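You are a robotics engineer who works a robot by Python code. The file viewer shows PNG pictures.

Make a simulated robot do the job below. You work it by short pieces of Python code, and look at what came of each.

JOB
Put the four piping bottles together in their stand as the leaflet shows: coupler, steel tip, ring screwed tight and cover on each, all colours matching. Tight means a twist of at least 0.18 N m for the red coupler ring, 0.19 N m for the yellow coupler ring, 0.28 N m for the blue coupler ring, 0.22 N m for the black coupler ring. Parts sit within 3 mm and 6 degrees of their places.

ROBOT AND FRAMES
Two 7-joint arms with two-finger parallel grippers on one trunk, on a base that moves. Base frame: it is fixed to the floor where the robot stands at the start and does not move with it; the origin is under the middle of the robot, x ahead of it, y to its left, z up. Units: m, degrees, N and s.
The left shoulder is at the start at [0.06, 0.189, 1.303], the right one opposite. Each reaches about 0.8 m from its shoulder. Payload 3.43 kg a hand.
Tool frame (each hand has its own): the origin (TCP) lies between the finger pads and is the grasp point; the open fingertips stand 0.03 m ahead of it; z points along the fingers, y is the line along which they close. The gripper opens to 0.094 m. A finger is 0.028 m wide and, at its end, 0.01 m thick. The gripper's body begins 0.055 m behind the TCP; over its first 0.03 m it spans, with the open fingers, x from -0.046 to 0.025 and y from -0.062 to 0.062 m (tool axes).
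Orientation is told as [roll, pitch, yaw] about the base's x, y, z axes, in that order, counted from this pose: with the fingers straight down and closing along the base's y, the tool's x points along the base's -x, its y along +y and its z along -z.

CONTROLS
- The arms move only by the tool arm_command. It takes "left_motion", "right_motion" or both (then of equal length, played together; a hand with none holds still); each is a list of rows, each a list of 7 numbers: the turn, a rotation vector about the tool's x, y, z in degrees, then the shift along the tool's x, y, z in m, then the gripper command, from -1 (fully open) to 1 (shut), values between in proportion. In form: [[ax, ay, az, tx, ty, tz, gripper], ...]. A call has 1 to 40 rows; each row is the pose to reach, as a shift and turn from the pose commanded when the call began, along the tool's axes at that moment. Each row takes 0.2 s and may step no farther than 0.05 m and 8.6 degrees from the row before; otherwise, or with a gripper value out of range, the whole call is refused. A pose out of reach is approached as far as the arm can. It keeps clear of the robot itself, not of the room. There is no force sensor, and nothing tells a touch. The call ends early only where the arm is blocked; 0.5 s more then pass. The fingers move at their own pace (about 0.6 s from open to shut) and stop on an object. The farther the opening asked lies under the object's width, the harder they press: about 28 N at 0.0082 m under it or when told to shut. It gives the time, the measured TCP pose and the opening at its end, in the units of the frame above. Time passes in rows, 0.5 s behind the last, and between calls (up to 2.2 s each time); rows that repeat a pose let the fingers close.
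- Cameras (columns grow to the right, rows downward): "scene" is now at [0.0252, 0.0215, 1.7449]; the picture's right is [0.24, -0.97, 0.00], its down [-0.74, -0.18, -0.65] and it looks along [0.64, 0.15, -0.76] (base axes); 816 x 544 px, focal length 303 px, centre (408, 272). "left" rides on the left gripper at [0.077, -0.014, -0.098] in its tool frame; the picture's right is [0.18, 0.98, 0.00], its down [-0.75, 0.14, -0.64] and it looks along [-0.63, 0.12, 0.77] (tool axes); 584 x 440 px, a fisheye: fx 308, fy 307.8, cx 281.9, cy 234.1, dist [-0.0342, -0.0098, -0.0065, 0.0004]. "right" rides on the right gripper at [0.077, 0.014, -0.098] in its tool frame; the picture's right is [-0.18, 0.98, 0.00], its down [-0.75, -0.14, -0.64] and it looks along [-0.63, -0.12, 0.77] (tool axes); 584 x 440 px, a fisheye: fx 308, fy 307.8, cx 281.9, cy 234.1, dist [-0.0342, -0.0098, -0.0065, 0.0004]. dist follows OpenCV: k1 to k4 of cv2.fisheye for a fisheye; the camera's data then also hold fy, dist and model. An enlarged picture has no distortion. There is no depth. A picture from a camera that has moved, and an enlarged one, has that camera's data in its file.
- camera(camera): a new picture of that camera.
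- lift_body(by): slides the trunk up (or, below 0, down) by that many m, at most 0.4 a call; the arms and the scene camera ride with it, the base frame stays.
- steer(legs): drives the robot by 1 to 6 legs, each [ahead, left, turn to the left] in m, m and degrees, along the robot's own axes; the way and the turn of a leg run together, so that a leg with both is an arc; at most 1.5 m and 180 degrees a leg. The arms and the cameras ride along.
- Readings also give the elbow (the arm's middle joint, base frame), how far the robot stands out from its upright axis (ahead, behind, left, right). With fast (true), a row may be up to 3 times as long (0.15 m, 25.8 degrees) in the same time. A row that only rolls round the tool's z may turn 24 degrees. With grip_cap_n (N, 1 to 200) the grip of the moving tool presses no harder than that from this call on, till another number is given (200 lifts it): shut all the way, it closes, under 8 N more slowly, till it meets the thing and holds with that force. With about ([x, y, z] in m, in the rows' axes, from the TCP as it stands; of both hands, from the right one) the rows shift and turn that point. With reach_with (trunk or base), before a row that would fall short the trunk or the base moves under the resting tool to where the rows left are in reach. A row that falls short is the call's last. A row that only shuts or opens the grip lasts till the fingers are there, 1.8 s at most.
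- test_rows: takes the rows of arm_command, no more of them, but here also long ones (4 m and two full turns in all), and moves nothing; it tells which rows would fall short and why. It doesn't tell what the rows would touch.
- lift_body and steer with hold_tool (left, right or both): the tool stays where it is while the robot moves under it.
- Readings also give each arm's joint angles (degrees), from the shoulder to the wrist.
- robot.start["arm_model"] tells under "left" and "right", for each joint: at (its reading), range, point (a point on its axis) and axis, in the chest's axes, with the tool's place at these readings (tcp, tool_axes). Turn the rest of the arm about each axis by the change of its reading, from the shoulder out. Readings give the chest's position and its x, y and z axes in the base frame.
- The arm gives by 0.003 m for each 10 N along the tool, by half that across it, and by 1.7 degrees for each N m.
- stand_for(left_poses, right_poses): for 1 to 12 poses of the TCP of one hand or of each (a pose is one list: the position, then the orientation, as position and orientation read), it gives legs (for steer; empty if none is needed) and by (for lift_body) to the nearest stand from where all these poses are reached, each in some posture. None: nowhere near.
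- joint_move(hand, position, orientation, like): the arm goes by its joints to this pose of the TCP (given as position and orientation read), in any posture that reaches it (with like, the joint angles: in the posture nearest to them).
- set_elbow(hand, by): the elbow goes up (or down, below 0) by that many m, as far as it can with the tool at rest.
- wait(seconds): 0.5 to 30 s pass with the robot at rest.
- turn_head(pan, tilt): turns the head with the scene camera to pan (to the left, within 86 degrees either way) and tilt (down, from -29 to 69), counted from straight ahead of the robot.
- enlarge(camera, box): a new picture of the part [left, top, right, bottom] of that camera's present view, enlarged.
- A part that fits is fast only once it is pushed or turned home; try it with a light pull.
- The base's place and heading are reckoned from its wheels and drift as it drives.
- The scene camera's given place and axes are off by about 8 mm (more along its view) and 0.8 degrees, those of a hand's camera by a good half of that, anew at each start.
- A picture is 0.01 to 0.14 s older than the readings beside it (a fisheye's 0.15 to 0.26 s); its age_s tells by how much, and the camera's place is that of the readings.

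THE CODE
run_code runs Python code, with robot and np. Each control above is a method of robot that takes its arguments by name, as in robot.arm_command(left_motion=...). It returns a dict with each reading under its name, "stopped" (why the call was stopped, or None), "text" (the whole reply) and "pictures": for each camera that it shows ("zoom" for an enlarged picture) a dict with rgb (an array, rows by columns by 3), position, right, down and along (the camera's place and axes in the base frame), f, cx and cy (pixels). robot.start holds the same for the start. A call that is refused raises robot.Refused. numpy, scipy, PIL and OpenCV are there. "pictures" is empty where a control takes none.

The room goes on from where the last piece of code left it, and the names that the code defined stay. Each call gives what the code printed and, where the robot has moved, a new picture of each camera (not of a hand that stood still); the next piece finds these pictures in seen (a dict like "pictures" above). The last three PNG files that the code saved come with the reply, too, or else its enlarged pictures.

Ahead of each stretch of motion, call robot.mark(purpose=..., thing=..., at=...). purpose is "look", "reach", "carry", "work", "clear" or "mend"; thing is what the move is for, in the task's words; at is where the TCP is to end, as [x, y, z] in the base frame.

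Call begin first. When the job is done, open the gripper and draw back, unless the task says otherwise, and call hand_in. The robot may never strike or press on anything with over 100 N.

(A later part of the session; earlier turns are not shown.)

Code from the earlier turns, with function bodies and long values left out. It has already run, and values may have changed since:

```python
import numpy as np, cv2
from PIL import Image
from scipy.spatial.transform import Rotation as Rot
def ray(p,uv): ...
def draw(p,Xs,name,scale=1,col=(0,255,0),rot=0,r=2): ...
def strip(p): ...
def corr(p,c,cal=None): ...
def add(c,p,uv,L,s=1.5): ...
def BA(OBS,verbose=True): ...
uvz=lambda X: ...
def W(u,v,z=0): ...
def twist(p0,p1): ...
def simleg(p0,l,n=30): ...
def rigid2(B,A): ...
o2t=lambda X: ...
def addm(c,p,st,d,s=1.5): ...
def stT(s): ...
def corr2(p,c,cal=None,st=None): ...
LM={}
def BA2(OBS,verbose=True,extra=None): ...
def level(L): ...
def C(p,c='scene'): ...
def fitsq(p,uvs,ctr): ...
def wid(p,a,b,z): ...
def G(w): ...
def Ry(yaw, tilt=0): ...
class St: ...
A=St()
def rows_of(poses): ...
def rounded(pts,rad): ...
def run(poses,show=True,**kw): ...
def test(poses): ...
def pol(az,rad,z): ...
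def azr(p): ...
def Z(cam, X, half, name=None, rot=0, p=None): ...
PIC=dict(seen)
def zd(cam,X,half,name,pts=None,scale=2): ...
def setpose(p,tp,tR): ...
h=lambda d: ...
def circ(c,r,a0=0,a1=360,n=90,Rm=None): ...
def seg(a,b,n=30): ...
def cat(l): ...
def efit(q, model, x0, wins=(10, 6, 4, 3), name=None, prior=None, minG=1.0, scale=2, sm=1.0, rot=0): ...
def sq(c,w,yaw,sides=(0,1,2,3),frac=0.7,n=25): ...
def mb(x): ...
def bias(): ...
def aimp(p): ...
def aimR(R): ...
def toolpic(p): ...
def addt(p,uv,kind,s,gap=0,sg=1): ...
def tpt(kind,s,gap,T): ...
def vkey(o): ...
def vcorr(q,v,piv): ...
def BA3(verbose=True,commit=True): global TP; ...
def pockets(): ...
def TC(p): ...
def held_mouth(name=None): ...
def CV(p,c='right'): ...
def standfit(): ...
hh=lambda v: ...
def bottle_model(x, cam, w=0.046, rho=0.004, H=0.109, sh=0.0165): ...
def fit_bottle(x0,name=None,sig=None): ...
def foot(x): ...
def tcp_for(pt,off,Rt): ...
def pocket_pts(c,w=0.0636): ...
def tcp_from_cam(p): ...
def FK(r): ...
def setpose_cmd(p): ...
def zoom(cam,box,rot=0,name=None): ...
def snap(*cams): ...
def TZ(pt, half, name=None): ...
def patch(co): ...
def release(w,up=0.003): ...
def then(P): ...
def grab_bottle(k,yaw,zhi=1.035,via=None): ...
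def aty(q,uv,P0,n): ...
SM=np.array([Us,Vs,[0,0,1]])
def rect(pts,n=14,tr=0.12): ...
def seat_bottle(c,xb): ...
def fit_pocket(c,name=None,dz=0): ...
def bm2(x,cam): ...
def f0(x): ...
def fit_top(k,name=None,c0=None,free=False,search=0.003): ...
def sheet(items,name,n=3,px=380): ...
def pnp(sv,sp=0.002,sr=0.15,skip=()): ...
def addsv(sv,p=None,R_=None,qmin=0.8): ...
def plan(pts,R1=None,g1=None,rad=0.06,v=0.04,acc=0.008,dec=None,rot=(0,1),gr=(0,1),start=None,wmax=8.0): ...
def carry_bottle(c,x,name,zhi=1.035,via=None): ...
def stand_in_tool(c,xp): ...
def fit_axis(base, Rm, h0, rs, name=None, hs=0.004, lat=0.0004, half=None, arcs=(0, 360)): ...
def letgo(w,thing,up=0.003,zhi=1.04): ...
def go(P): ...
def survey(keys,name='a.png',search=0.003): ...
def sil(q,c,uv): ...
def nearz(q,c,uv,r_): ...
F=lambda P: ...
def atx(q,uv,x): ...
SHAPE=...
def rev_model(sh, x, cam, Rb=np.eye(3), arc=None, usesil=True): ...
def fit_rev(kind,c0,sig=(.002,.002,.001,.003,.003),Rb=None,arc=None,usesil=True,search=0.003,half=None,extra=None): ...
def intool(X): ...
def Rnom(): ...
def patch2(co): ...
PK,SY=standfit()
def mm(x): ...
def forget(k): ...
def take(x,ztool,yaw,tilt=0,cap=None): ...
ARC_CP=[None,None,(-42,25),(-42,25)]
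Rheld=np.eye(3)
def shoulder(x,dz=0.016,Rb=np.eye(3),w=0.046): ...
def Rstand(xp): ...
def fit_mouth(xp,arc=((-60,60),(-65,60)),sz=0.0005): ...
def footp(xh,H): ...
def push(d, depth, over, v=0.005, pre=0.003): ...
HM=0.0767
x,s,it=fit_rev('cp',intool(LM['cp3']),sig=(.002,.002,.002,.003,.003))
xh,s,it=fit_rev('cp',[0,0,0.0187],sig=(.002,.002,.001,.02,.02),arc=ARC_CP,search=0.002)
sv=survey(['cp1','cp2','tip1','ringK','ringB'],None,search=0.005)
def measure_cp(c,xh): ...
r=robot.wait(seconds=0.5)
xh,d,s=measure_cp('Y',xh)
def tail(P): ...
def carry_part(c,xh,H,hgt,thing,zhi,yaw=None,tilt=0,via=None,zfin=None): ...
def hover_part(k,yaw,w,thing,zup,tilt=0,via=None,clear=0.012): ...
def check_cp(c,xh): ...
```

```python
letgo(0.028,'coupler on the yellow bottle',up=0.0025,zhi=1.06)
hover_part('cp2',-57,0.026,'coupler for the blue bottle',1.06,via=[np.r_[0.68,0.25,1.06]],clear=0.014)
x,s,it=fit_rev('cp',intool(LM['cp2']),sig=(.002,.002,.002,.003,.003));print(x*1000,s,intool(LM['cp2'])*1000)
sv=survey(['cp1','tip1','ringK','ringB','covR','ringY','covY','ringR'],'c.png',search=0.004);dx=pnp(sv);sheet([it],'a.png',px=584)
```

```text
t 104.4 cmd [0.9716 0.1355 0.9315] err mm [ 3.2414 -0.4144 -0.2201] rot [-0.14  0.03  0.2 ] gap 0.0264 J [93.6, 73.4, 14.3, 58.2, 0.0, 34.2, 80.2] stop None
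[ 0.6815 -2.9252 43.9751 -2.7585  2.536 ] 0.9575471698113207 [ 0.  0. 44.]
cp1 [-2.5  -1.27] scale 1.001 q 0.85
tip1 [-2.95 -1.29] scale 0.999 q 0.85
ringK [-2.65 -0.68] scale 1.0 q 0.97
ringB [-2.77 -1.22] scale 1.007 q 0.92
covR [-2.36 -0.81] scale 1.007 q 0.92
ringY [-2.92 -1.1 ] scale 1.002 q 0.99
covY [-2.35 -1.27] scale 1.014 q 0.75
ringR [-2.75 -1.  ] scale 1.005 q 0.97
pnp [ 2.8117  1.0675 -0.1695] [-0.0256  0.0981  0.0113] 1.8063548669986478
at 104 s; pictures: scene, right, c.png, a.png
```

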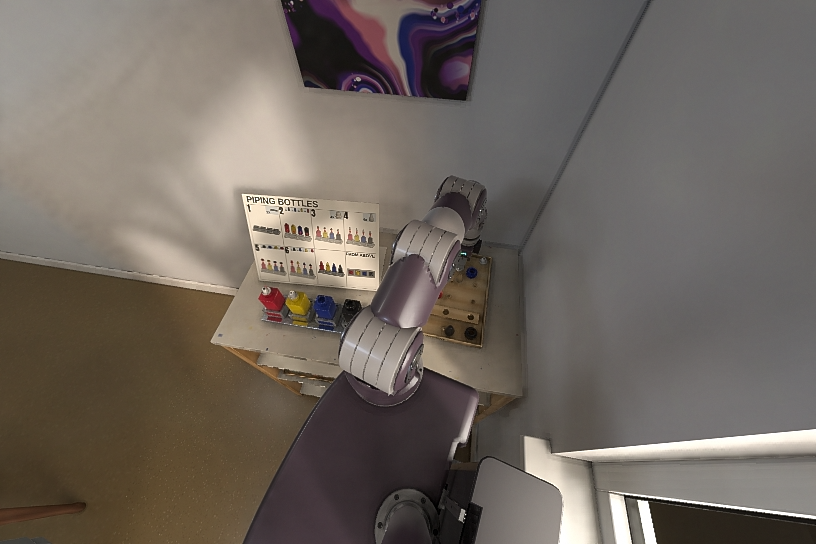

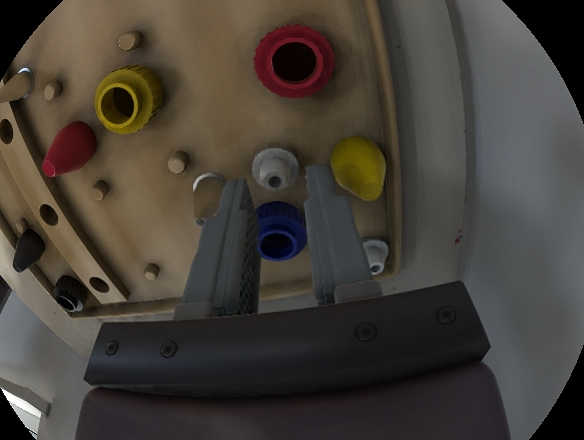

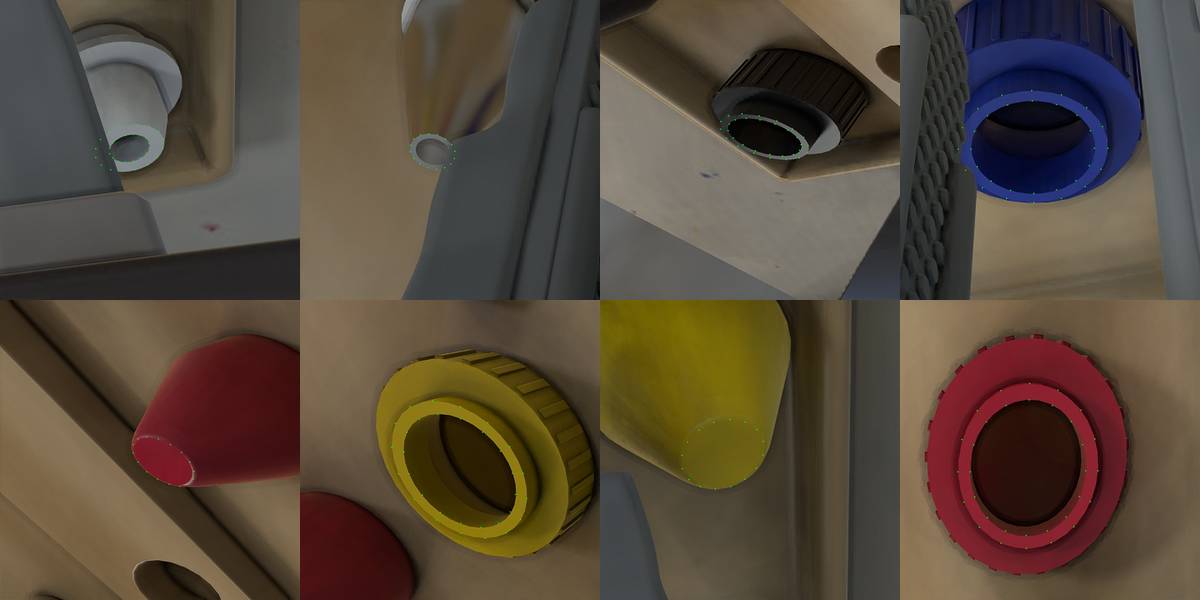

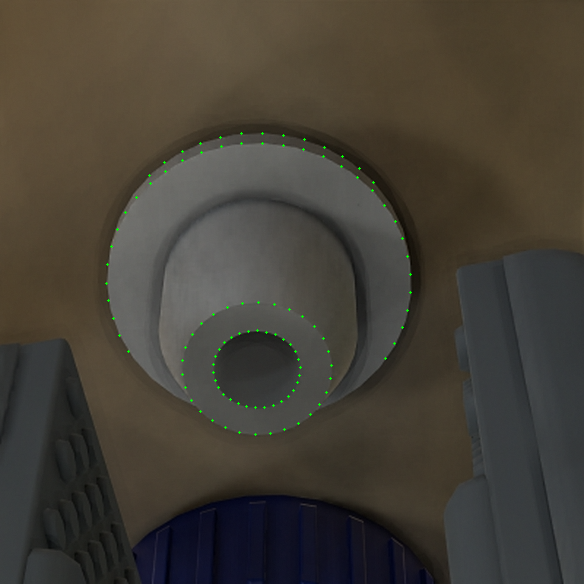

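```python
for i in range(2):
    r=robot.wait(seconds=0.6);print(r['clock'],r['right_position'],r['right_joint angles'],r['chest position'],r['chest axes'][2]);snap()
    x,s,it=fit_rev('cp',x[:3],sig=(.002,.002,.002,.003,.003));print(x*1000,s)
```

```text
105.0 [0.9748, 0.135, 0.9312] [93.6, 73.4, 14.3, 58.1, 0.0, 34.2, 80.2] [0.3806, -0.1993, 1.3255] [0.0008, 0.0012, 1.0]
[ 0.7572 -1.9958 43.6878 -2.8475  1.5116] 0.9716981132075472
105.6 [0.9748, 0.135, 0.9312] [93.6, 73.4, 14.3, 58.1, 0.0, 34.2, 80.2] [0.3806, -0.1993, 1.3255] [0.0008, 0.0012, 1.0]
[ 0.7105 -2.0243 43.8016 -2.9473  2.5278] 0.9575471698113207
at 106 s; pictures: scene, 312_zoom.png, 315_zoom.png
```

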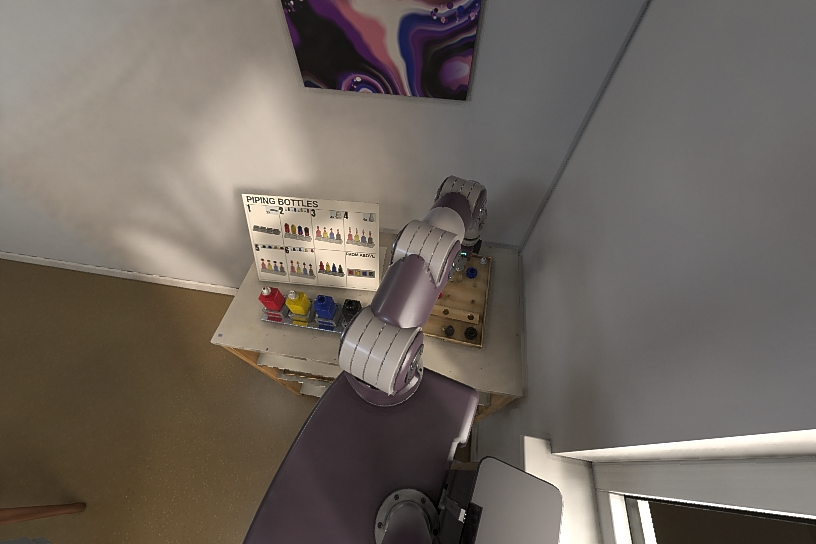

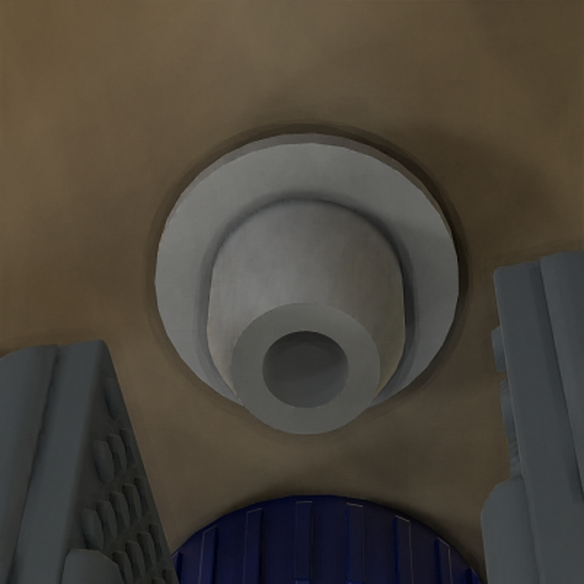

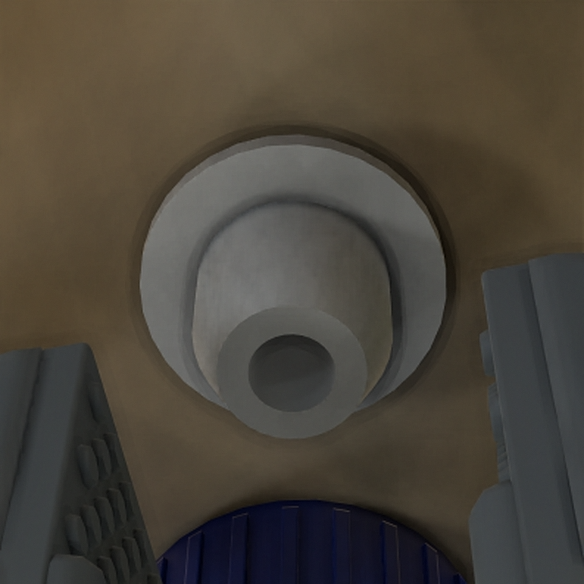

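```python
def settle():
    robot.wait(seconds=0.5);snap()
x[:2]*=0.8
take(x,0.0187,-57,cap=20)
xh,s,it=fit_rev('cp',[0,0,0.0185],sig=(.002,.002,.001,.02,.02),arc=ARC_CP,search=0.002);print(xh*1000,s)
assert s>0.7 and abs(A.gap-0.0157)<0.0012
carry_part('B',xh,0.023,HM+0.010,'coupler onto the blue bottle',1.06,via=[np.r_[0.74,0.19,1.06]])
settle();xh,d,s=measure_cp('B',xh)
```

```text
t 108.3 cmd [0.9699 0.1351 0.9064] err mm [2.4092 0.1909 0.7815] rot [-0.08 -0.05  0.2 ] gap 0.0147 J [93.6, 77.7, 14.0, 55.1, 0.1, 33.2, 80.2] stop None
[-0.9519 -0.0914 17.9468 -0.1103  4.0658] 0.8525641025641025
t 114.4 cmd [0.5236 0.2716 1.034 ] err mm [ 1.9562 -0.6463 -1.4038] rot [ 0.27 -0.16 -0.06] gap 0.0147 J [27.8, 31.3, 33.3, 103.5, -0.5, 11.5, 49.7] stop None
held [-0.9727 -0.0844 17.9446  0.0309  4.8561] 0.8910256410256411
pocket in tool [  0.3148   0.6039 125.7499] vs model [ 1.1732  0.6927 -1.8967] [-0.0015  0.0032 -0.0276] 0.8520408163265306
mouth [-0.0882  0.694  48.6384 -0.0586 11.6372] 0.9538461538461539
offset [0.7728 0.7791 7.694 ]
at 115 s; pictures: scene, right, a.png
```

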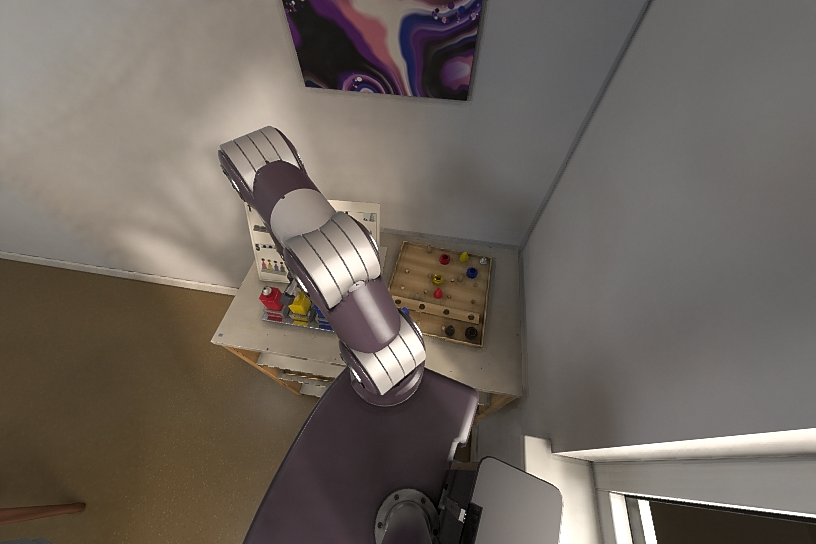

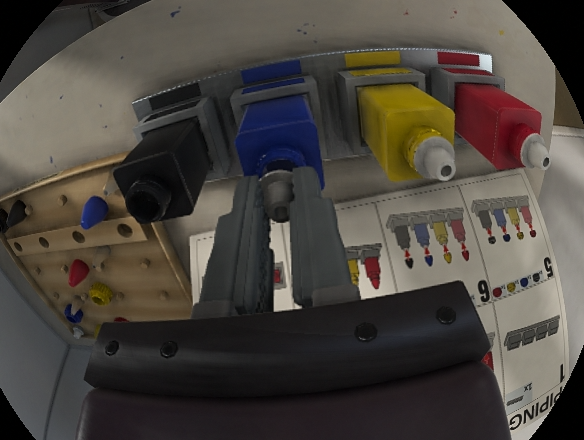

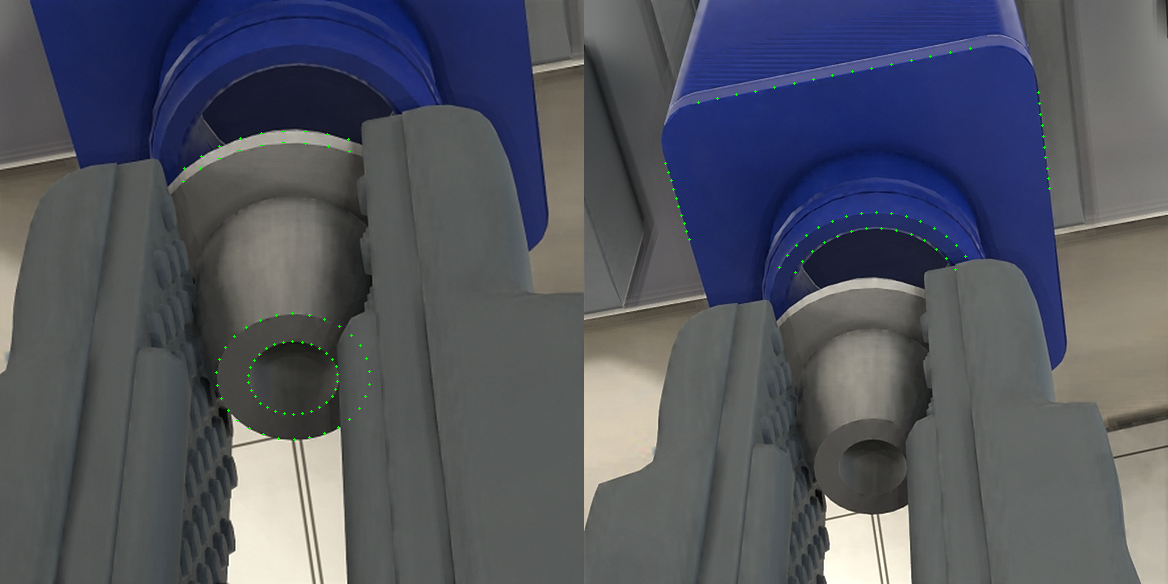

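```python
push(d*[0.85,0.85,1],0.007,0.003,v=0.004)
hgt=check_cp('B',xh);assert 91.5<hgt<94.2
letgo(0.028,'coupler on the blue bottle',up=0.0025,zhi=1.06)
hover_part('cp1',36.5,0.024,'coupler for the black bottle',1.055,tilt=6,via=[np.r_[0.74,0.2,1.055]],clear=0.014)
settle();Rheld=Rnom()
x,s,it=fit_rev('cp',intool(LM['cp1']),sig=(.002,.002,.002,.003,.003),Rb=Rheld,search=0.004);print(x*1000,s,intool(LM['cp1'])*1000);sheet([it],'a.png',px=584)
z=TZ([0,0,0.05],75);q=TC(z)
Image.fromarray(z['rgb']).resize((1168,1168),Image.BICUBIC).save('c.png')
```

```text
t 116.2 cmd [0.5227 0.2717 1.0163] err mm [-0.3147 -0.9288  2.5902] rot [ 0.27 -0.16  0.04] gap 0.0147 J [27.5, 33.9, 34.1, 101.9, -0.4, 9.8, 49.9] stop None
held [-0.9724 -0.0816 17.9431  0.2305  4.319 ] 0.8653846153846153
pocket in tool [ -0.9929  -0.2485 110.5996] vs model [0.5224 0.5025 0.6471] [-0.0015  0.0037 -0.0305] 0.8622448979591837
coupler top over rim 92.65648253555779
t 123.1 cmd [1.0551 0.0984 0.9313] err mm [ 0.2752 -0.0106  1.1197] rot [ 0.14 -0.02  0.11] gap 0.024 J [101.3, 85.1, 7.4, 40.7, 3.6, 41.1, -23.4] stop None
[ 1.3893  0.9137 44.2846  1.2958  5.1385] 0.9386792452830189 [ 1.4634 -0.     43.9233]
at 124 s; pictures: scene, right, b.png, a.png, c.png
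```

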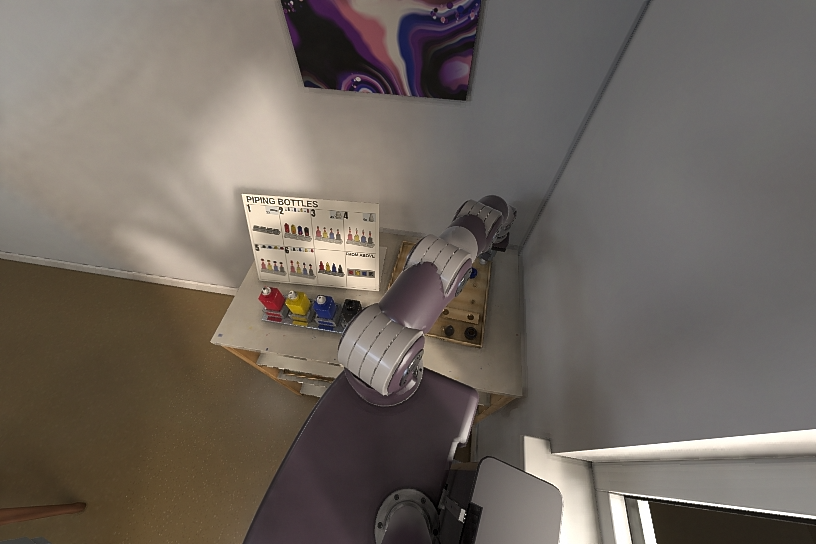

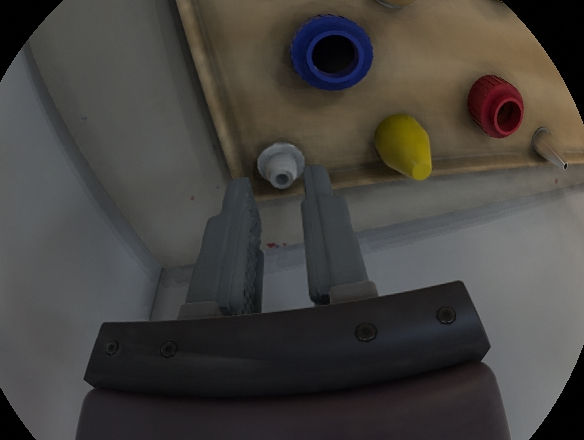

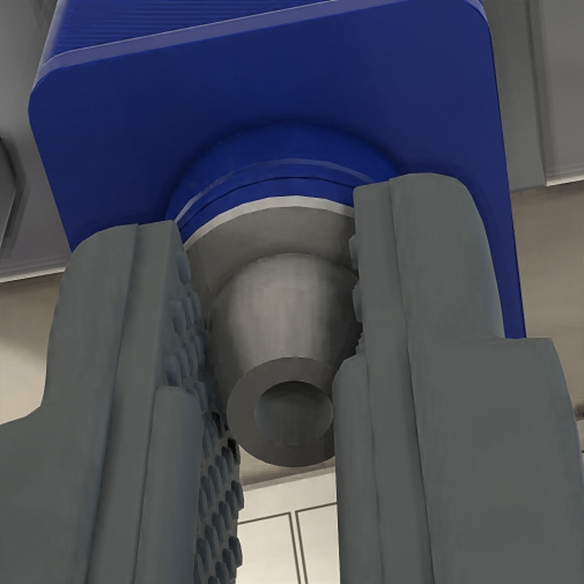

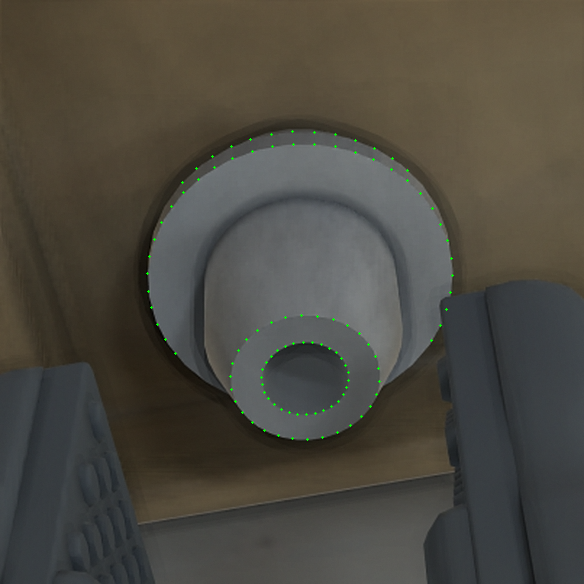

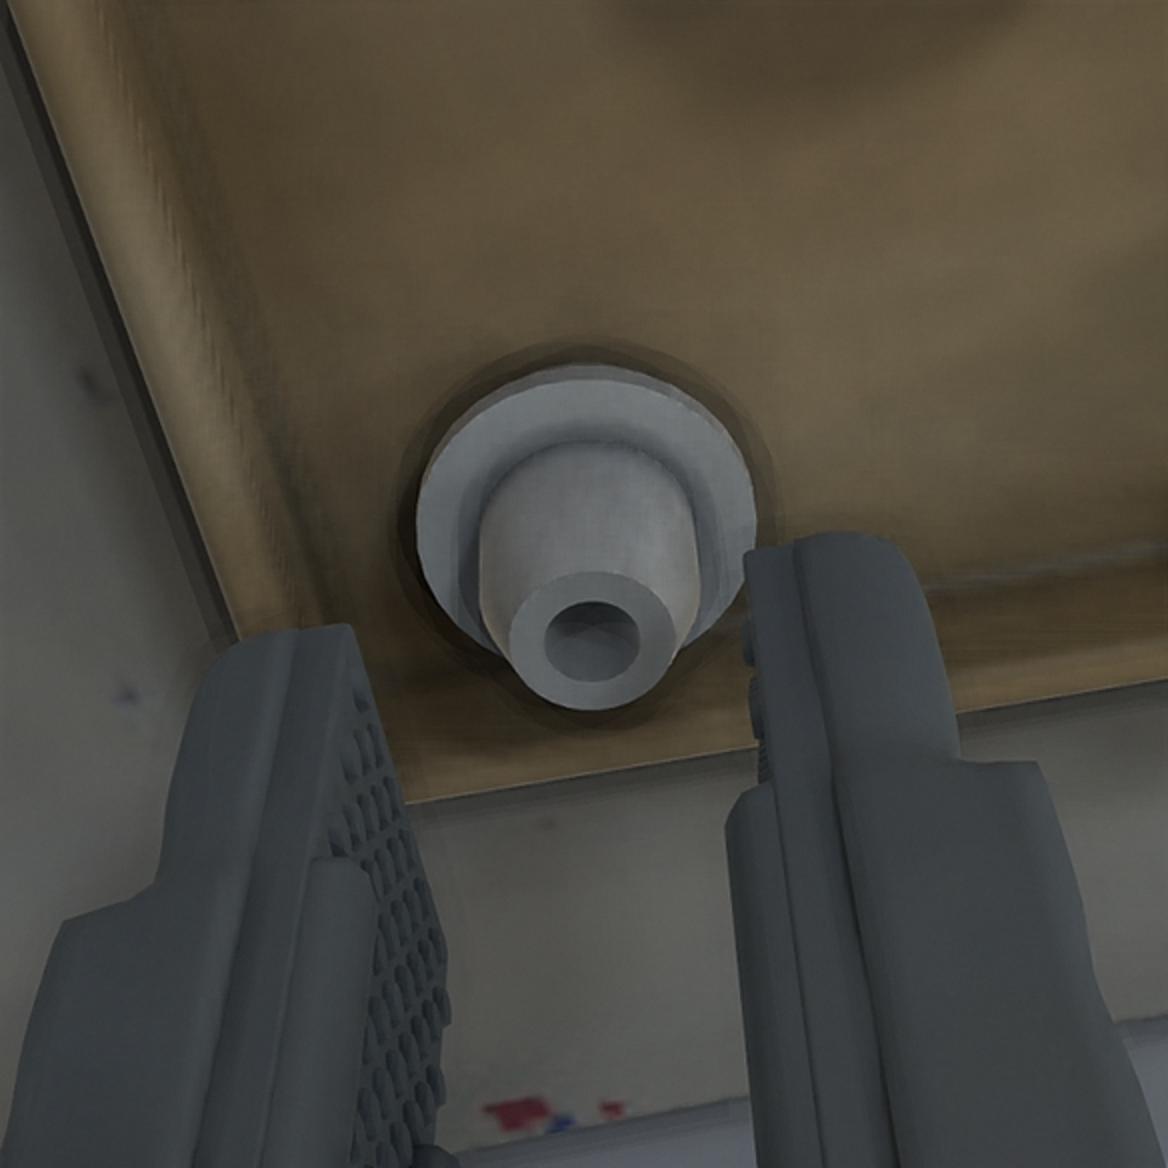

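```python
def onplane(q,uv,c,Rb,dz):
    o,d=ray(q,uv);n=Rb[:,2];P=o+d*(((c+n*dz)-o)@n)/(d@n);return (Rb.T@(P-c)*1000).round(1)
for n,uv,dzs in [('right wall foot',(268,430),[.023]),('right rim outer',(120,362),[.010,.012,.014]),('far wall foot',(1050,566),[.023]),('far rim outer',(580,774),[.008,.010,.012,.014])]:
    print(n,[onplane(q,hh(uv),x[:3],Rheld,dz) for dz in dzs])
```

```text
right wall foot [array([  8.8, -23.4,  23. ])]
right rim outer [array([ 22.8, -28.8,  10. ]), array([ 21.8, -29.4,  12. ]), array([ 20.9, -30. ,  14. ])]
far wall foot [array([-16.3,  36.1,  23. ])]
far rim outer [array([-17.9,  -4.2,   8. ]), array([-19.4,  -4.4,  10. ]), array([-21. ,  -4.7,  12. ]), array([-22.5,  -5. ,  14. ])]
at 124 s; pictures: none, as the robot has not moved
```

```python
def measure_cp(c,xh):
    xh,s,it=fit_rev('cp',xh[:3],sig=(.002,.002,.0005,.02,.02),Rb=Rheld,arc=ARC_CP,search=0.001);print('held',xh*1000,s)
    xp,s=fit_pocket(c);xm,s2,it2=fit_mouth(xp);print('mouth',xm*1000,s2);sheet([it,it2],'a.png',px=584)
    d=xm[:3]-footp(xh,0.023);print('offset',d*1000,'world',SM@A.R@d*1000);return xh,d,min(s,s2)
def check_cp(c,xh):
    xh2,s,it=fit_rev('cp',xh[:3],sig=(.002,.002,.0005,.02,.02),Rb=Rheld,arc=ARC_CP,search=0.001);print('held',xh2*1000,s)
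    xp,s=fit_pocket(c,None,0.002);hgt=(xp[:3]-xh2[:3])@Rstand(xp)[:,2]*1000;print('coupler top over rim',hgt)
    z=TZ([0,0,0.035],55,'b.png');return hgt
x[1]*=0.8
take(x,0.0195,36.5,tilt=6,cap=20)
xh,s,it=fit_rev('cp',[0,0,0.019],sig=(.002,.002,.001,.02,.02),Rb=Rheld,arc=ARC_CP,search=0.002);print(xh*1000,s);sheet([it],'c.png',px=584)
assert s>0.7 and abs(A.gap-0.0152)<0.0015
carry_part('K',xh,0.023,HM+0.010,'coupler onto the black bottle',1.055,tilt=6,via=[np.r_[0.78,0.16,1.055]])
settle();xh,d,s=measure_cp('K',xh)
```

```text
t 125.5 cmd [1.0557 0.0997 0.9065] err mm [0.8382 0.2827 0.2137] rot [0.08 0.06 0.11] gap 0.0151 J [101.2, 92.7, 4.2, 34.3, 3.3, 43.1, -23.0] stop None
[-0.3164  0.5484 18.8106  0.1191  4.1572] 0.9487179487179487
t 131.0 cmd [0.5778 0.2055 1.0347] err mm [ 0.8442 -1.4623 -0.6315] rot [ 0.   -0.   -0.06] gap 0.0148 J [36.6, -0.8, 73.6, 94.2, -25.3, 9.0, 65.4] stop None
held [  0.0864  -0.0662  18.5937   0.22   -34.4209] 0.8974358974358974
pocket in tool [ 10.8651   1.8083 125.3168] vs model [-0.3804  1.2626 -2.5827] [-0.0016  0.0028 -0.0209] 0.9846938775510204
mouth [ 2.5256  1.7487 48.835   0.1021 11.8434] 0.976923076923077
offset [0.8237 1.82   7.2982] world [-1.82   -0.0573 -7.3443]
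at 132 s; pictures: scene, right, c.png, a.png
```

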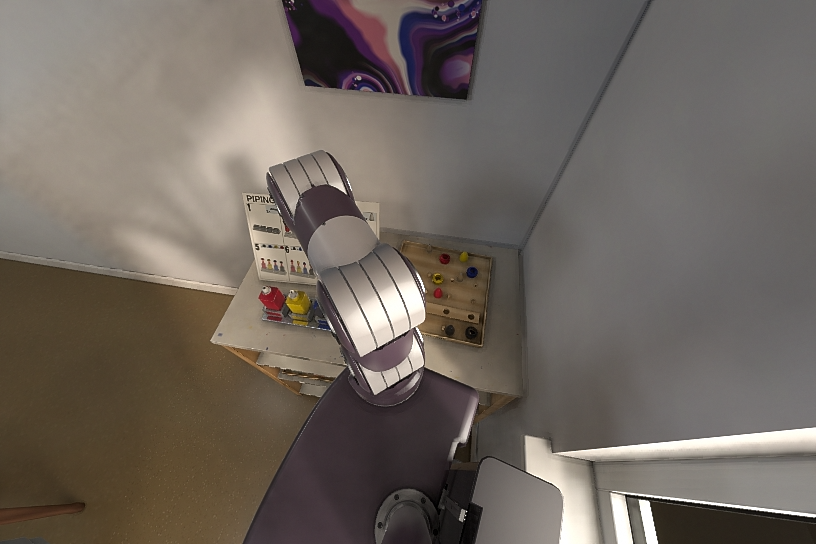

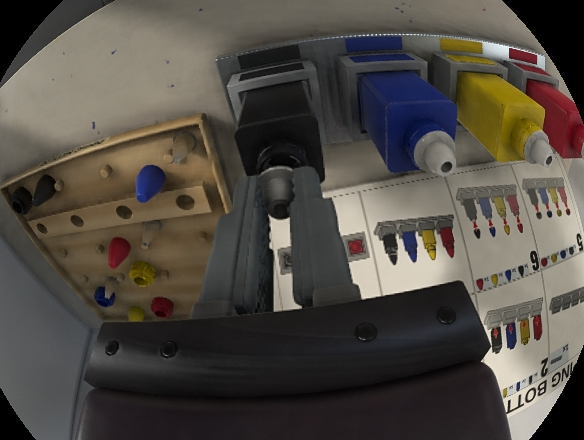

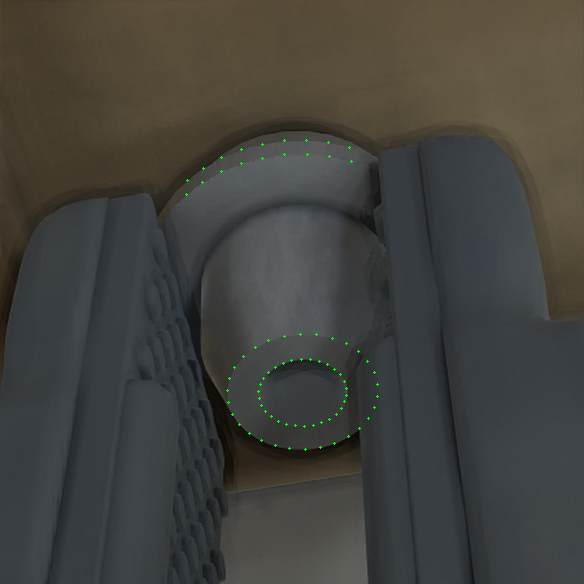

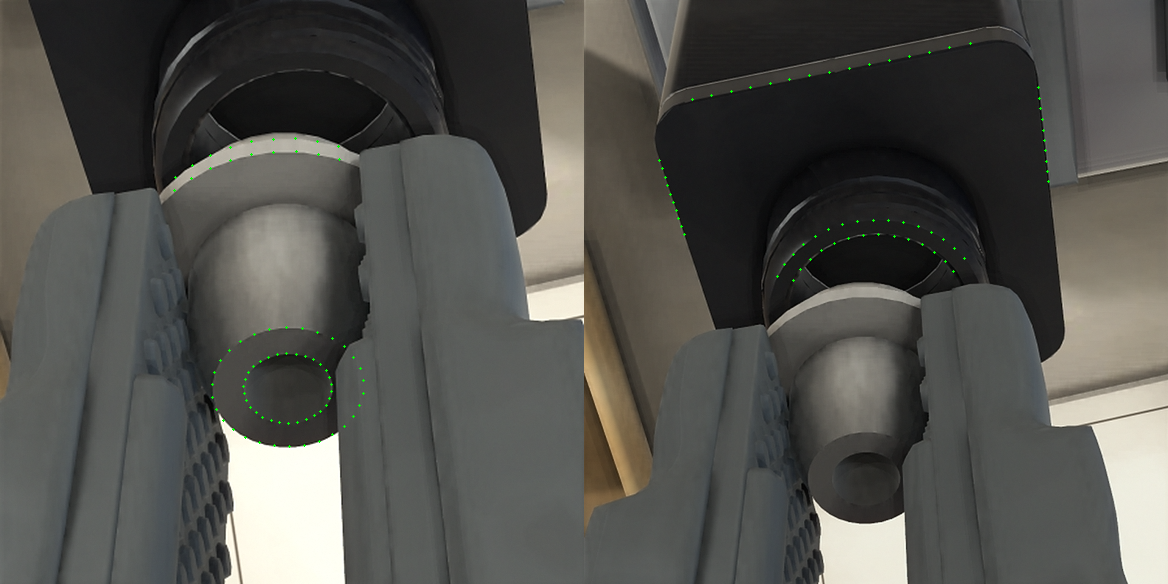

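```python
def push(d,depth,over,v=0.005,pre=0.003,ft=None,R1=None):
    dw=A.R@d;p0=A.p+np.r_[dw[:2],0];gap=-dw[2]
    if R1 is not None: p0=p0+A.R@ft-R1@ft
    g1=max(gap-pre,0.001)*0.6;Ltot=np.linalg.norm(p0+[0,0,-g1]-A.p)+gap-g1+depth+over
    P=plan([p0+[0,0,-g1],p0+[0,0,-gap-depth-over]],R1,v=v,acc=0.002,dec=0.002,rad=0.0015,rot=(0,np.linalg.norm(p0+[0,0,-g1]-A.p)/Ltot))
    go(P)
R1=Ry(SY,4.2)
push(d*[1,0.85,1],0.007,0.003,v=0.004,ft=footp(xh,0.023),R1=R1)
Rheld=Rnom();hgt=check_cp('K',xh)
```

```text
t 133.2 cmd [0.5777 0.2074 1.0174] err mm [ 0.988  -1.1496  2.0501] rot [ 0.15  0.13 -0.04] gap 0.0148 J [37.6, 6.6, 69.3, 94.1, -21.0, 7.0, 60.3] stop None
held [ 0.0424 -0.0596 18.6111  3.0071  0.1034] 0.935897435897436
pocket in tool [  7.5942  -0.8889 111.1271] vs model [0.3926 0.1124 0.2641] [-0.0019  0.002  -0.0211] 1.0
coupler top over rim 92.82064015593238
at 133 s; pictures: scene, right, b.png
```

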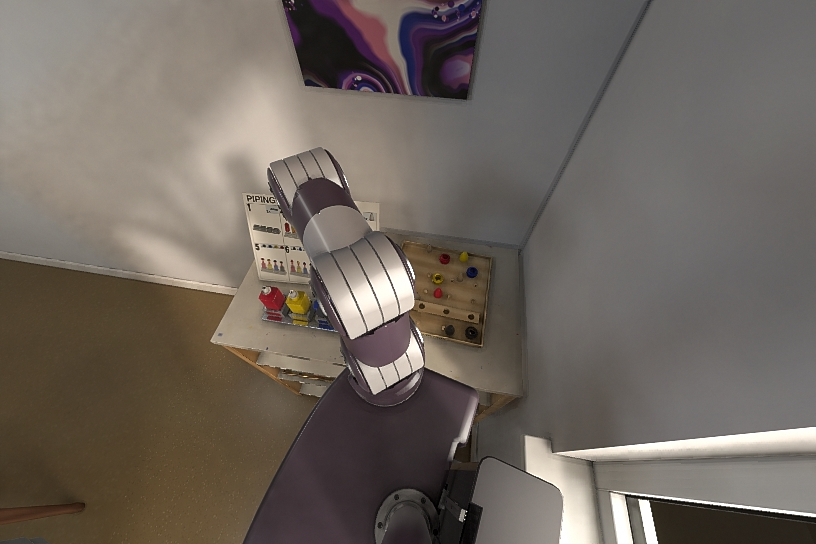

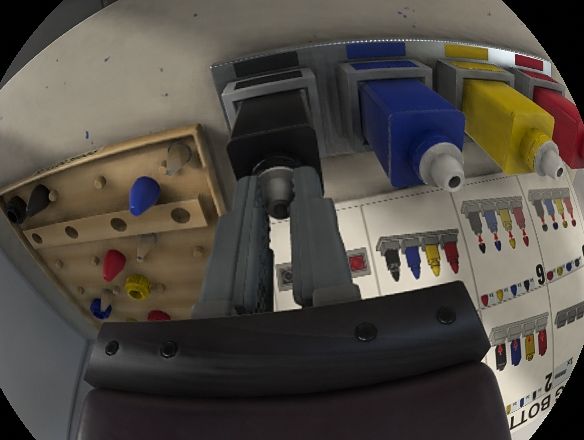

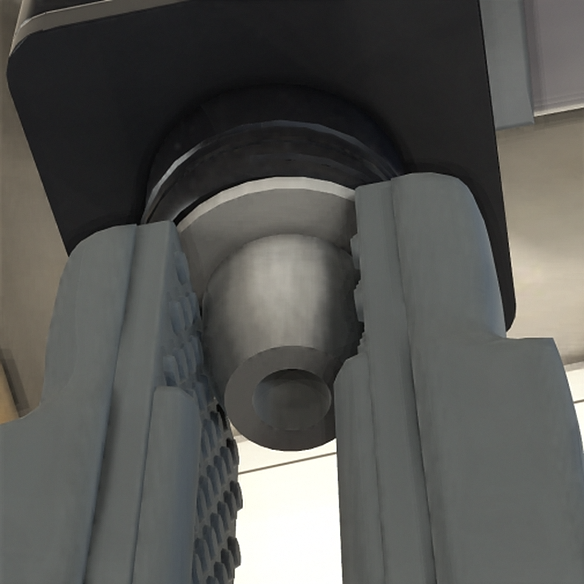

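```python
letgo(0.028,'coupler on the black bottle',up=0.0025,zhi=1.055)
hover_part('tip1',-14.5,0.030,'steel tip for the red bottle',1.05,via=[np.r_[0.74,0.16,1.05]],clear=0.006)
settle();Rheld=np.eye(3)
x,s,it=fit_rev('ti',intool(LM['tip1']),sig=(.002,.002,.002,.003,.003),search=0.004);print(x*1000,s,intool(LM['tip1'])*1000);sheet([it],'a.png',px=584)
sv=survey(['ringK','ringB','covR','ringY','covY','ringR','tip2','tip4'],'c.png',search=0.004);dx=pnp(sv)
Rt_=Rot.from_rotvec(dx[3:]).as_matrix()@A.mR;print('by pnp',Rt_.T@(LM['tip1']-A.p-dx[:3])*1000)
```

```text
t 138.8 cmd [0.9414 0.1036 0.9335] err mm [ 2.0214 -0.6968  1.0436] rot [ 0.29 -0.07  0.1 ] gap 0.0301 J [95.9, 59.8, 31.5, 61.1, 0.7, 27.3, 35.1] stop None
[ 0.5271 -0.5927 37.14   -0.6106 27.8438] 0.9124087591240877 [ 0. -0. 36.]
ringB [-1.23  0.23] scale 1.003 q 0.88
ringY [-1.22 -0.27] scale 0.999 q 1.0
covY [-1.39  0.04] scale 1.045 q 0.92
ringR [-1.39 -0.21] scale 0.999 q 0.99
tip4 [-1.49  0.03] scale 0.717 q 1.0
pnp [1.1278 0.1299 0.0922] [-0.0615 -0.0178 -0.1379] 0.9192465604024516
by pnp [ 1.0796 -0.5632 36.0895]
at 139 s; pictures: scene, right, a.png, c.png
```

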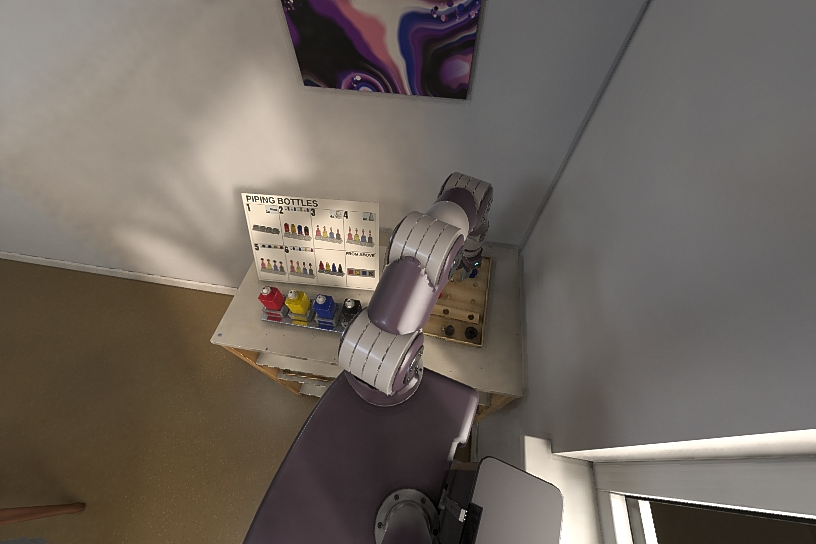

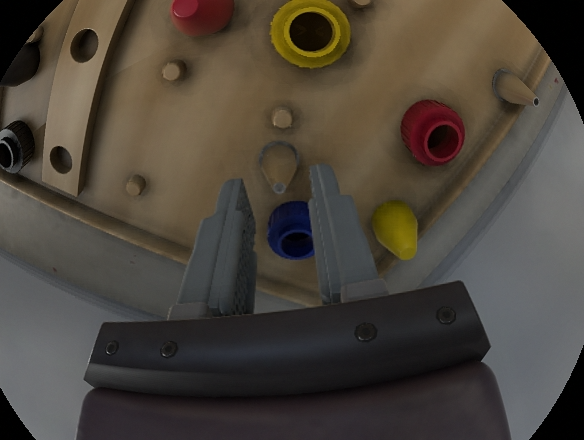

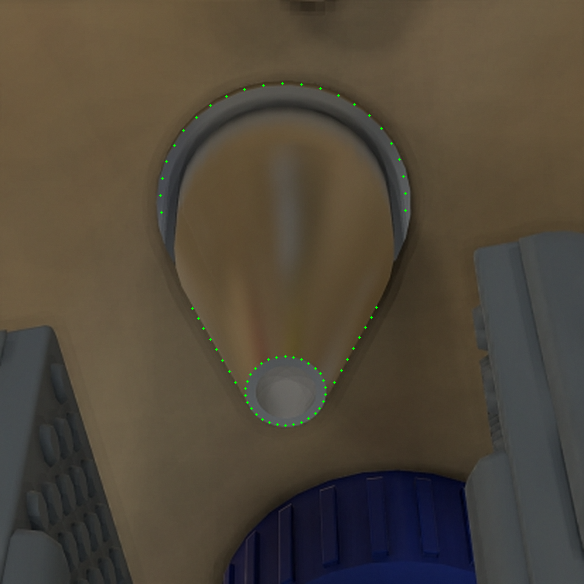

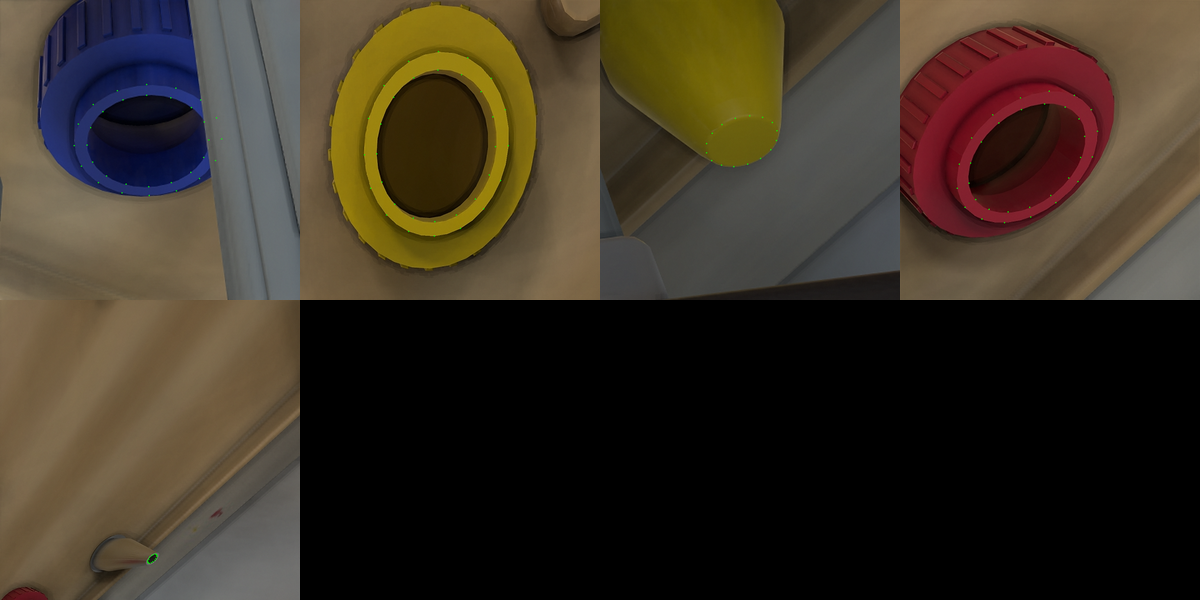

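```python
c=np.array([0.00108,-0.0006,0.0361]);z=TZ(c+[0,0,0.016],45);q=TC(z);cam=q['position'];a0=np.degrees(np.arctan2(cam[1]-c[1],cam[0]-c[0]))
def mm(y):
    sh=dict(circ=[],sil=[(y[2],0,y[6],0.0223)])
    return cat([circ([y[0],y[1],c[2]],y[2],n=40),circ([y[0],y[1],c[2]],y[3],n=30),circ([y[0],y[1],c[2]+y[5]],y[4],a0-100,a0+100,70),rev_model(sh,[y[0],y[1],c[2],0,0],cam)])
y,s=efit(q,mm,[c[0],c[1],0.0032,0.0022,0.0116,0.0345,0.0098],wins=(4,3,2),name='b.png');print(y*1000,s)
```

```text
Traceback (most recent call last):
  File "code27", line 25, in f
    r=((proj(q,model(x)[0])-E)*n).sum(1)[ok]
               ~~~~~^^^
  File "code83", line 5, in mm
    return cat([circ([y[0],y[1],c[2]],y[2],n=40),circ([y[0],y[1],c[2]],y[3],n=30),circ([y[0],y[1],c[2]+y[5]],y[4],a0-100,a0+100,70),rev_model(sh,[y[0],y[1],c[2],0,0],cam)])
                                                                                                                                    ~~~~~~~~~^^^^^^^^^^^^^^^^^^^^^^^^^^^^^
  File "code62", line 24, in rev_model
    P,T=cat(l);return P@Rm.T+o,T@Rm.T
        ~~~^^^
  File "code27", line 9, in cat
    def cat(l): return np.vstack([x[0] for x in l]),np.vstack([x[1] for x in l])
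                       ~~~~~~~~~^^^^^^^^^^^^^^^^^^^
ValueError: need at least one array to concatenate
at 139 s; pictures: 378_zoom.png
```

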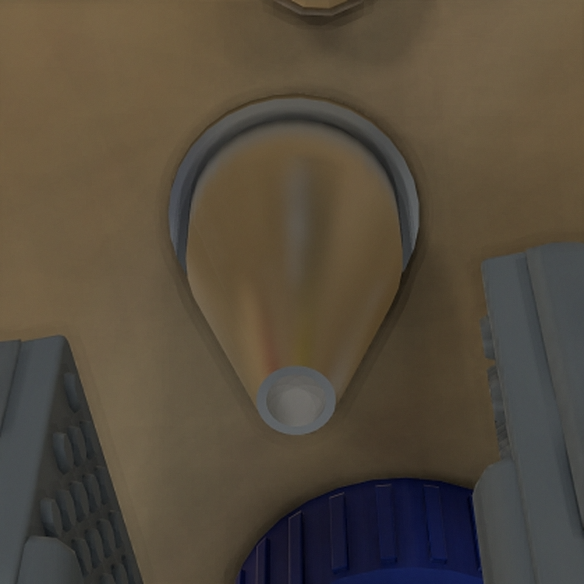

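```python
def mm(y): return cat([circ([y[0],y[1],c[2]],y[2],n=40),circ([y[0],y[1],c[2]],y[3],n=30),circ([y[0],y[1],c[2]+y[5]],y[4],a0-100,a0+100,70)])
y0=np.array([c[0],c[1],0.0032,0.0023,0.0116,0.0345])
y,s=efit(q,mm,y0,wins=(4,3,2),name='b.png',prior=lambda y:(y-y0)/0.001);print(y*1000,s)
cc=np.r_[y[:2],c[2]]
for n,uv in dict(kneeL=(187,275),kneeR=(402,270),coneL=(225,350),coneR=(368,348),cylL=(190,215),cylR=(400,210)).items(): print(n,sil(q,cc,uv))
```

```text
[ 1.1193 -0.5521  3.1842  2.3711 11.733  33.2875] 0.9571428571428572
kneeL (np.float64(9.55), np.float64(19.43))
kneeR (np.float64(9.6), np.float64(20.42))
coneL (np.float64(5.82), np.float64(7.4))
coneR (np.float64(6.15), np.float64(7.67))
cylL (np.float64(9.8), np.float64(31.34))
cylR (np.float64(9.95), np.float64(32.39))
at 139 s; pictures: b.png
```

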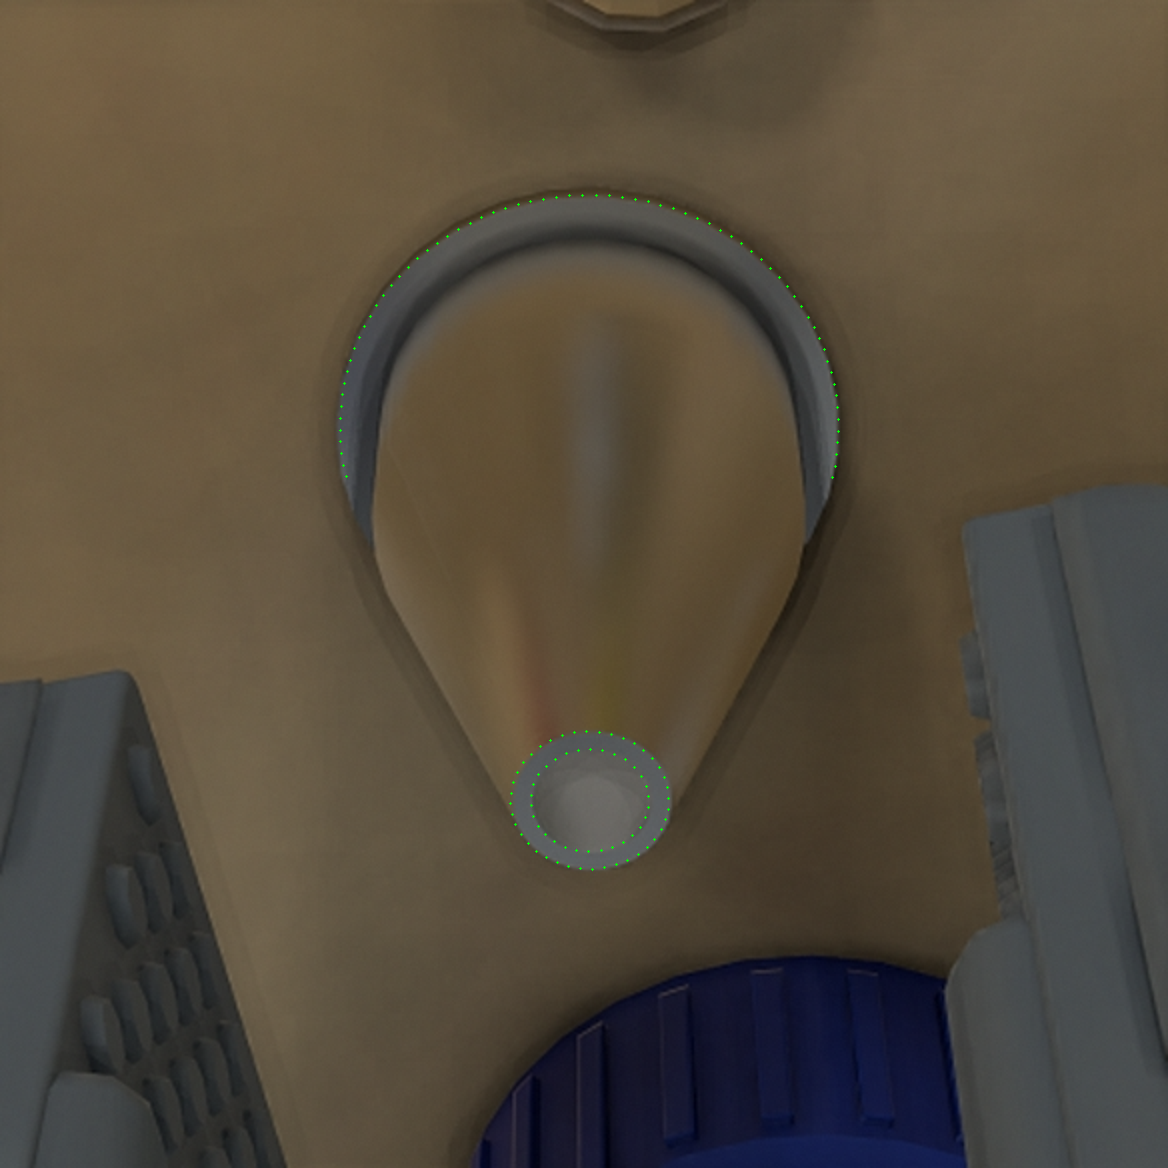

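```python
SHAPE['ti']=dict(circ=[(0.0032,0,180),(0.0024,0,180),(0.01173,0.0333,100)],sil=[],H=0.0333)
ARC_TI=[None,None,(-55,38)]
x=np.r_[y[:2],c[2],0,0];x[:2]*=0.8
take(x,0.002,-14.5,cap=20)
def held_tip(c0,sz=0.001):
    xh,s,it=fit_rev('ti',c0,sig=(.002,.002,sz,.03,.01),Rb=Rheld,arc=ARC_TI,search=0.002);print('held',xh*1000,s);return xh,s,it
xh,s,it=held_tip([0,0,0.0015]);sheet([it],'a.png',px=584)
```

```text
t 142.1 cmd [0.9404 0.1034 0.8994] err mm [ 1.0989  0.4066 -0.3564] rot [-0.07  0.12  0.1 ] gap 0.0188 J [95.8, 66.6, 30.4, 56.6, 0.3, 26.6, 35.5] stop None
held [ 0.3201 -0.0061  1.2643  2.9218  0.0354] 0.9929577464788732
at 142 s; pictures: scene, right, a.png
```

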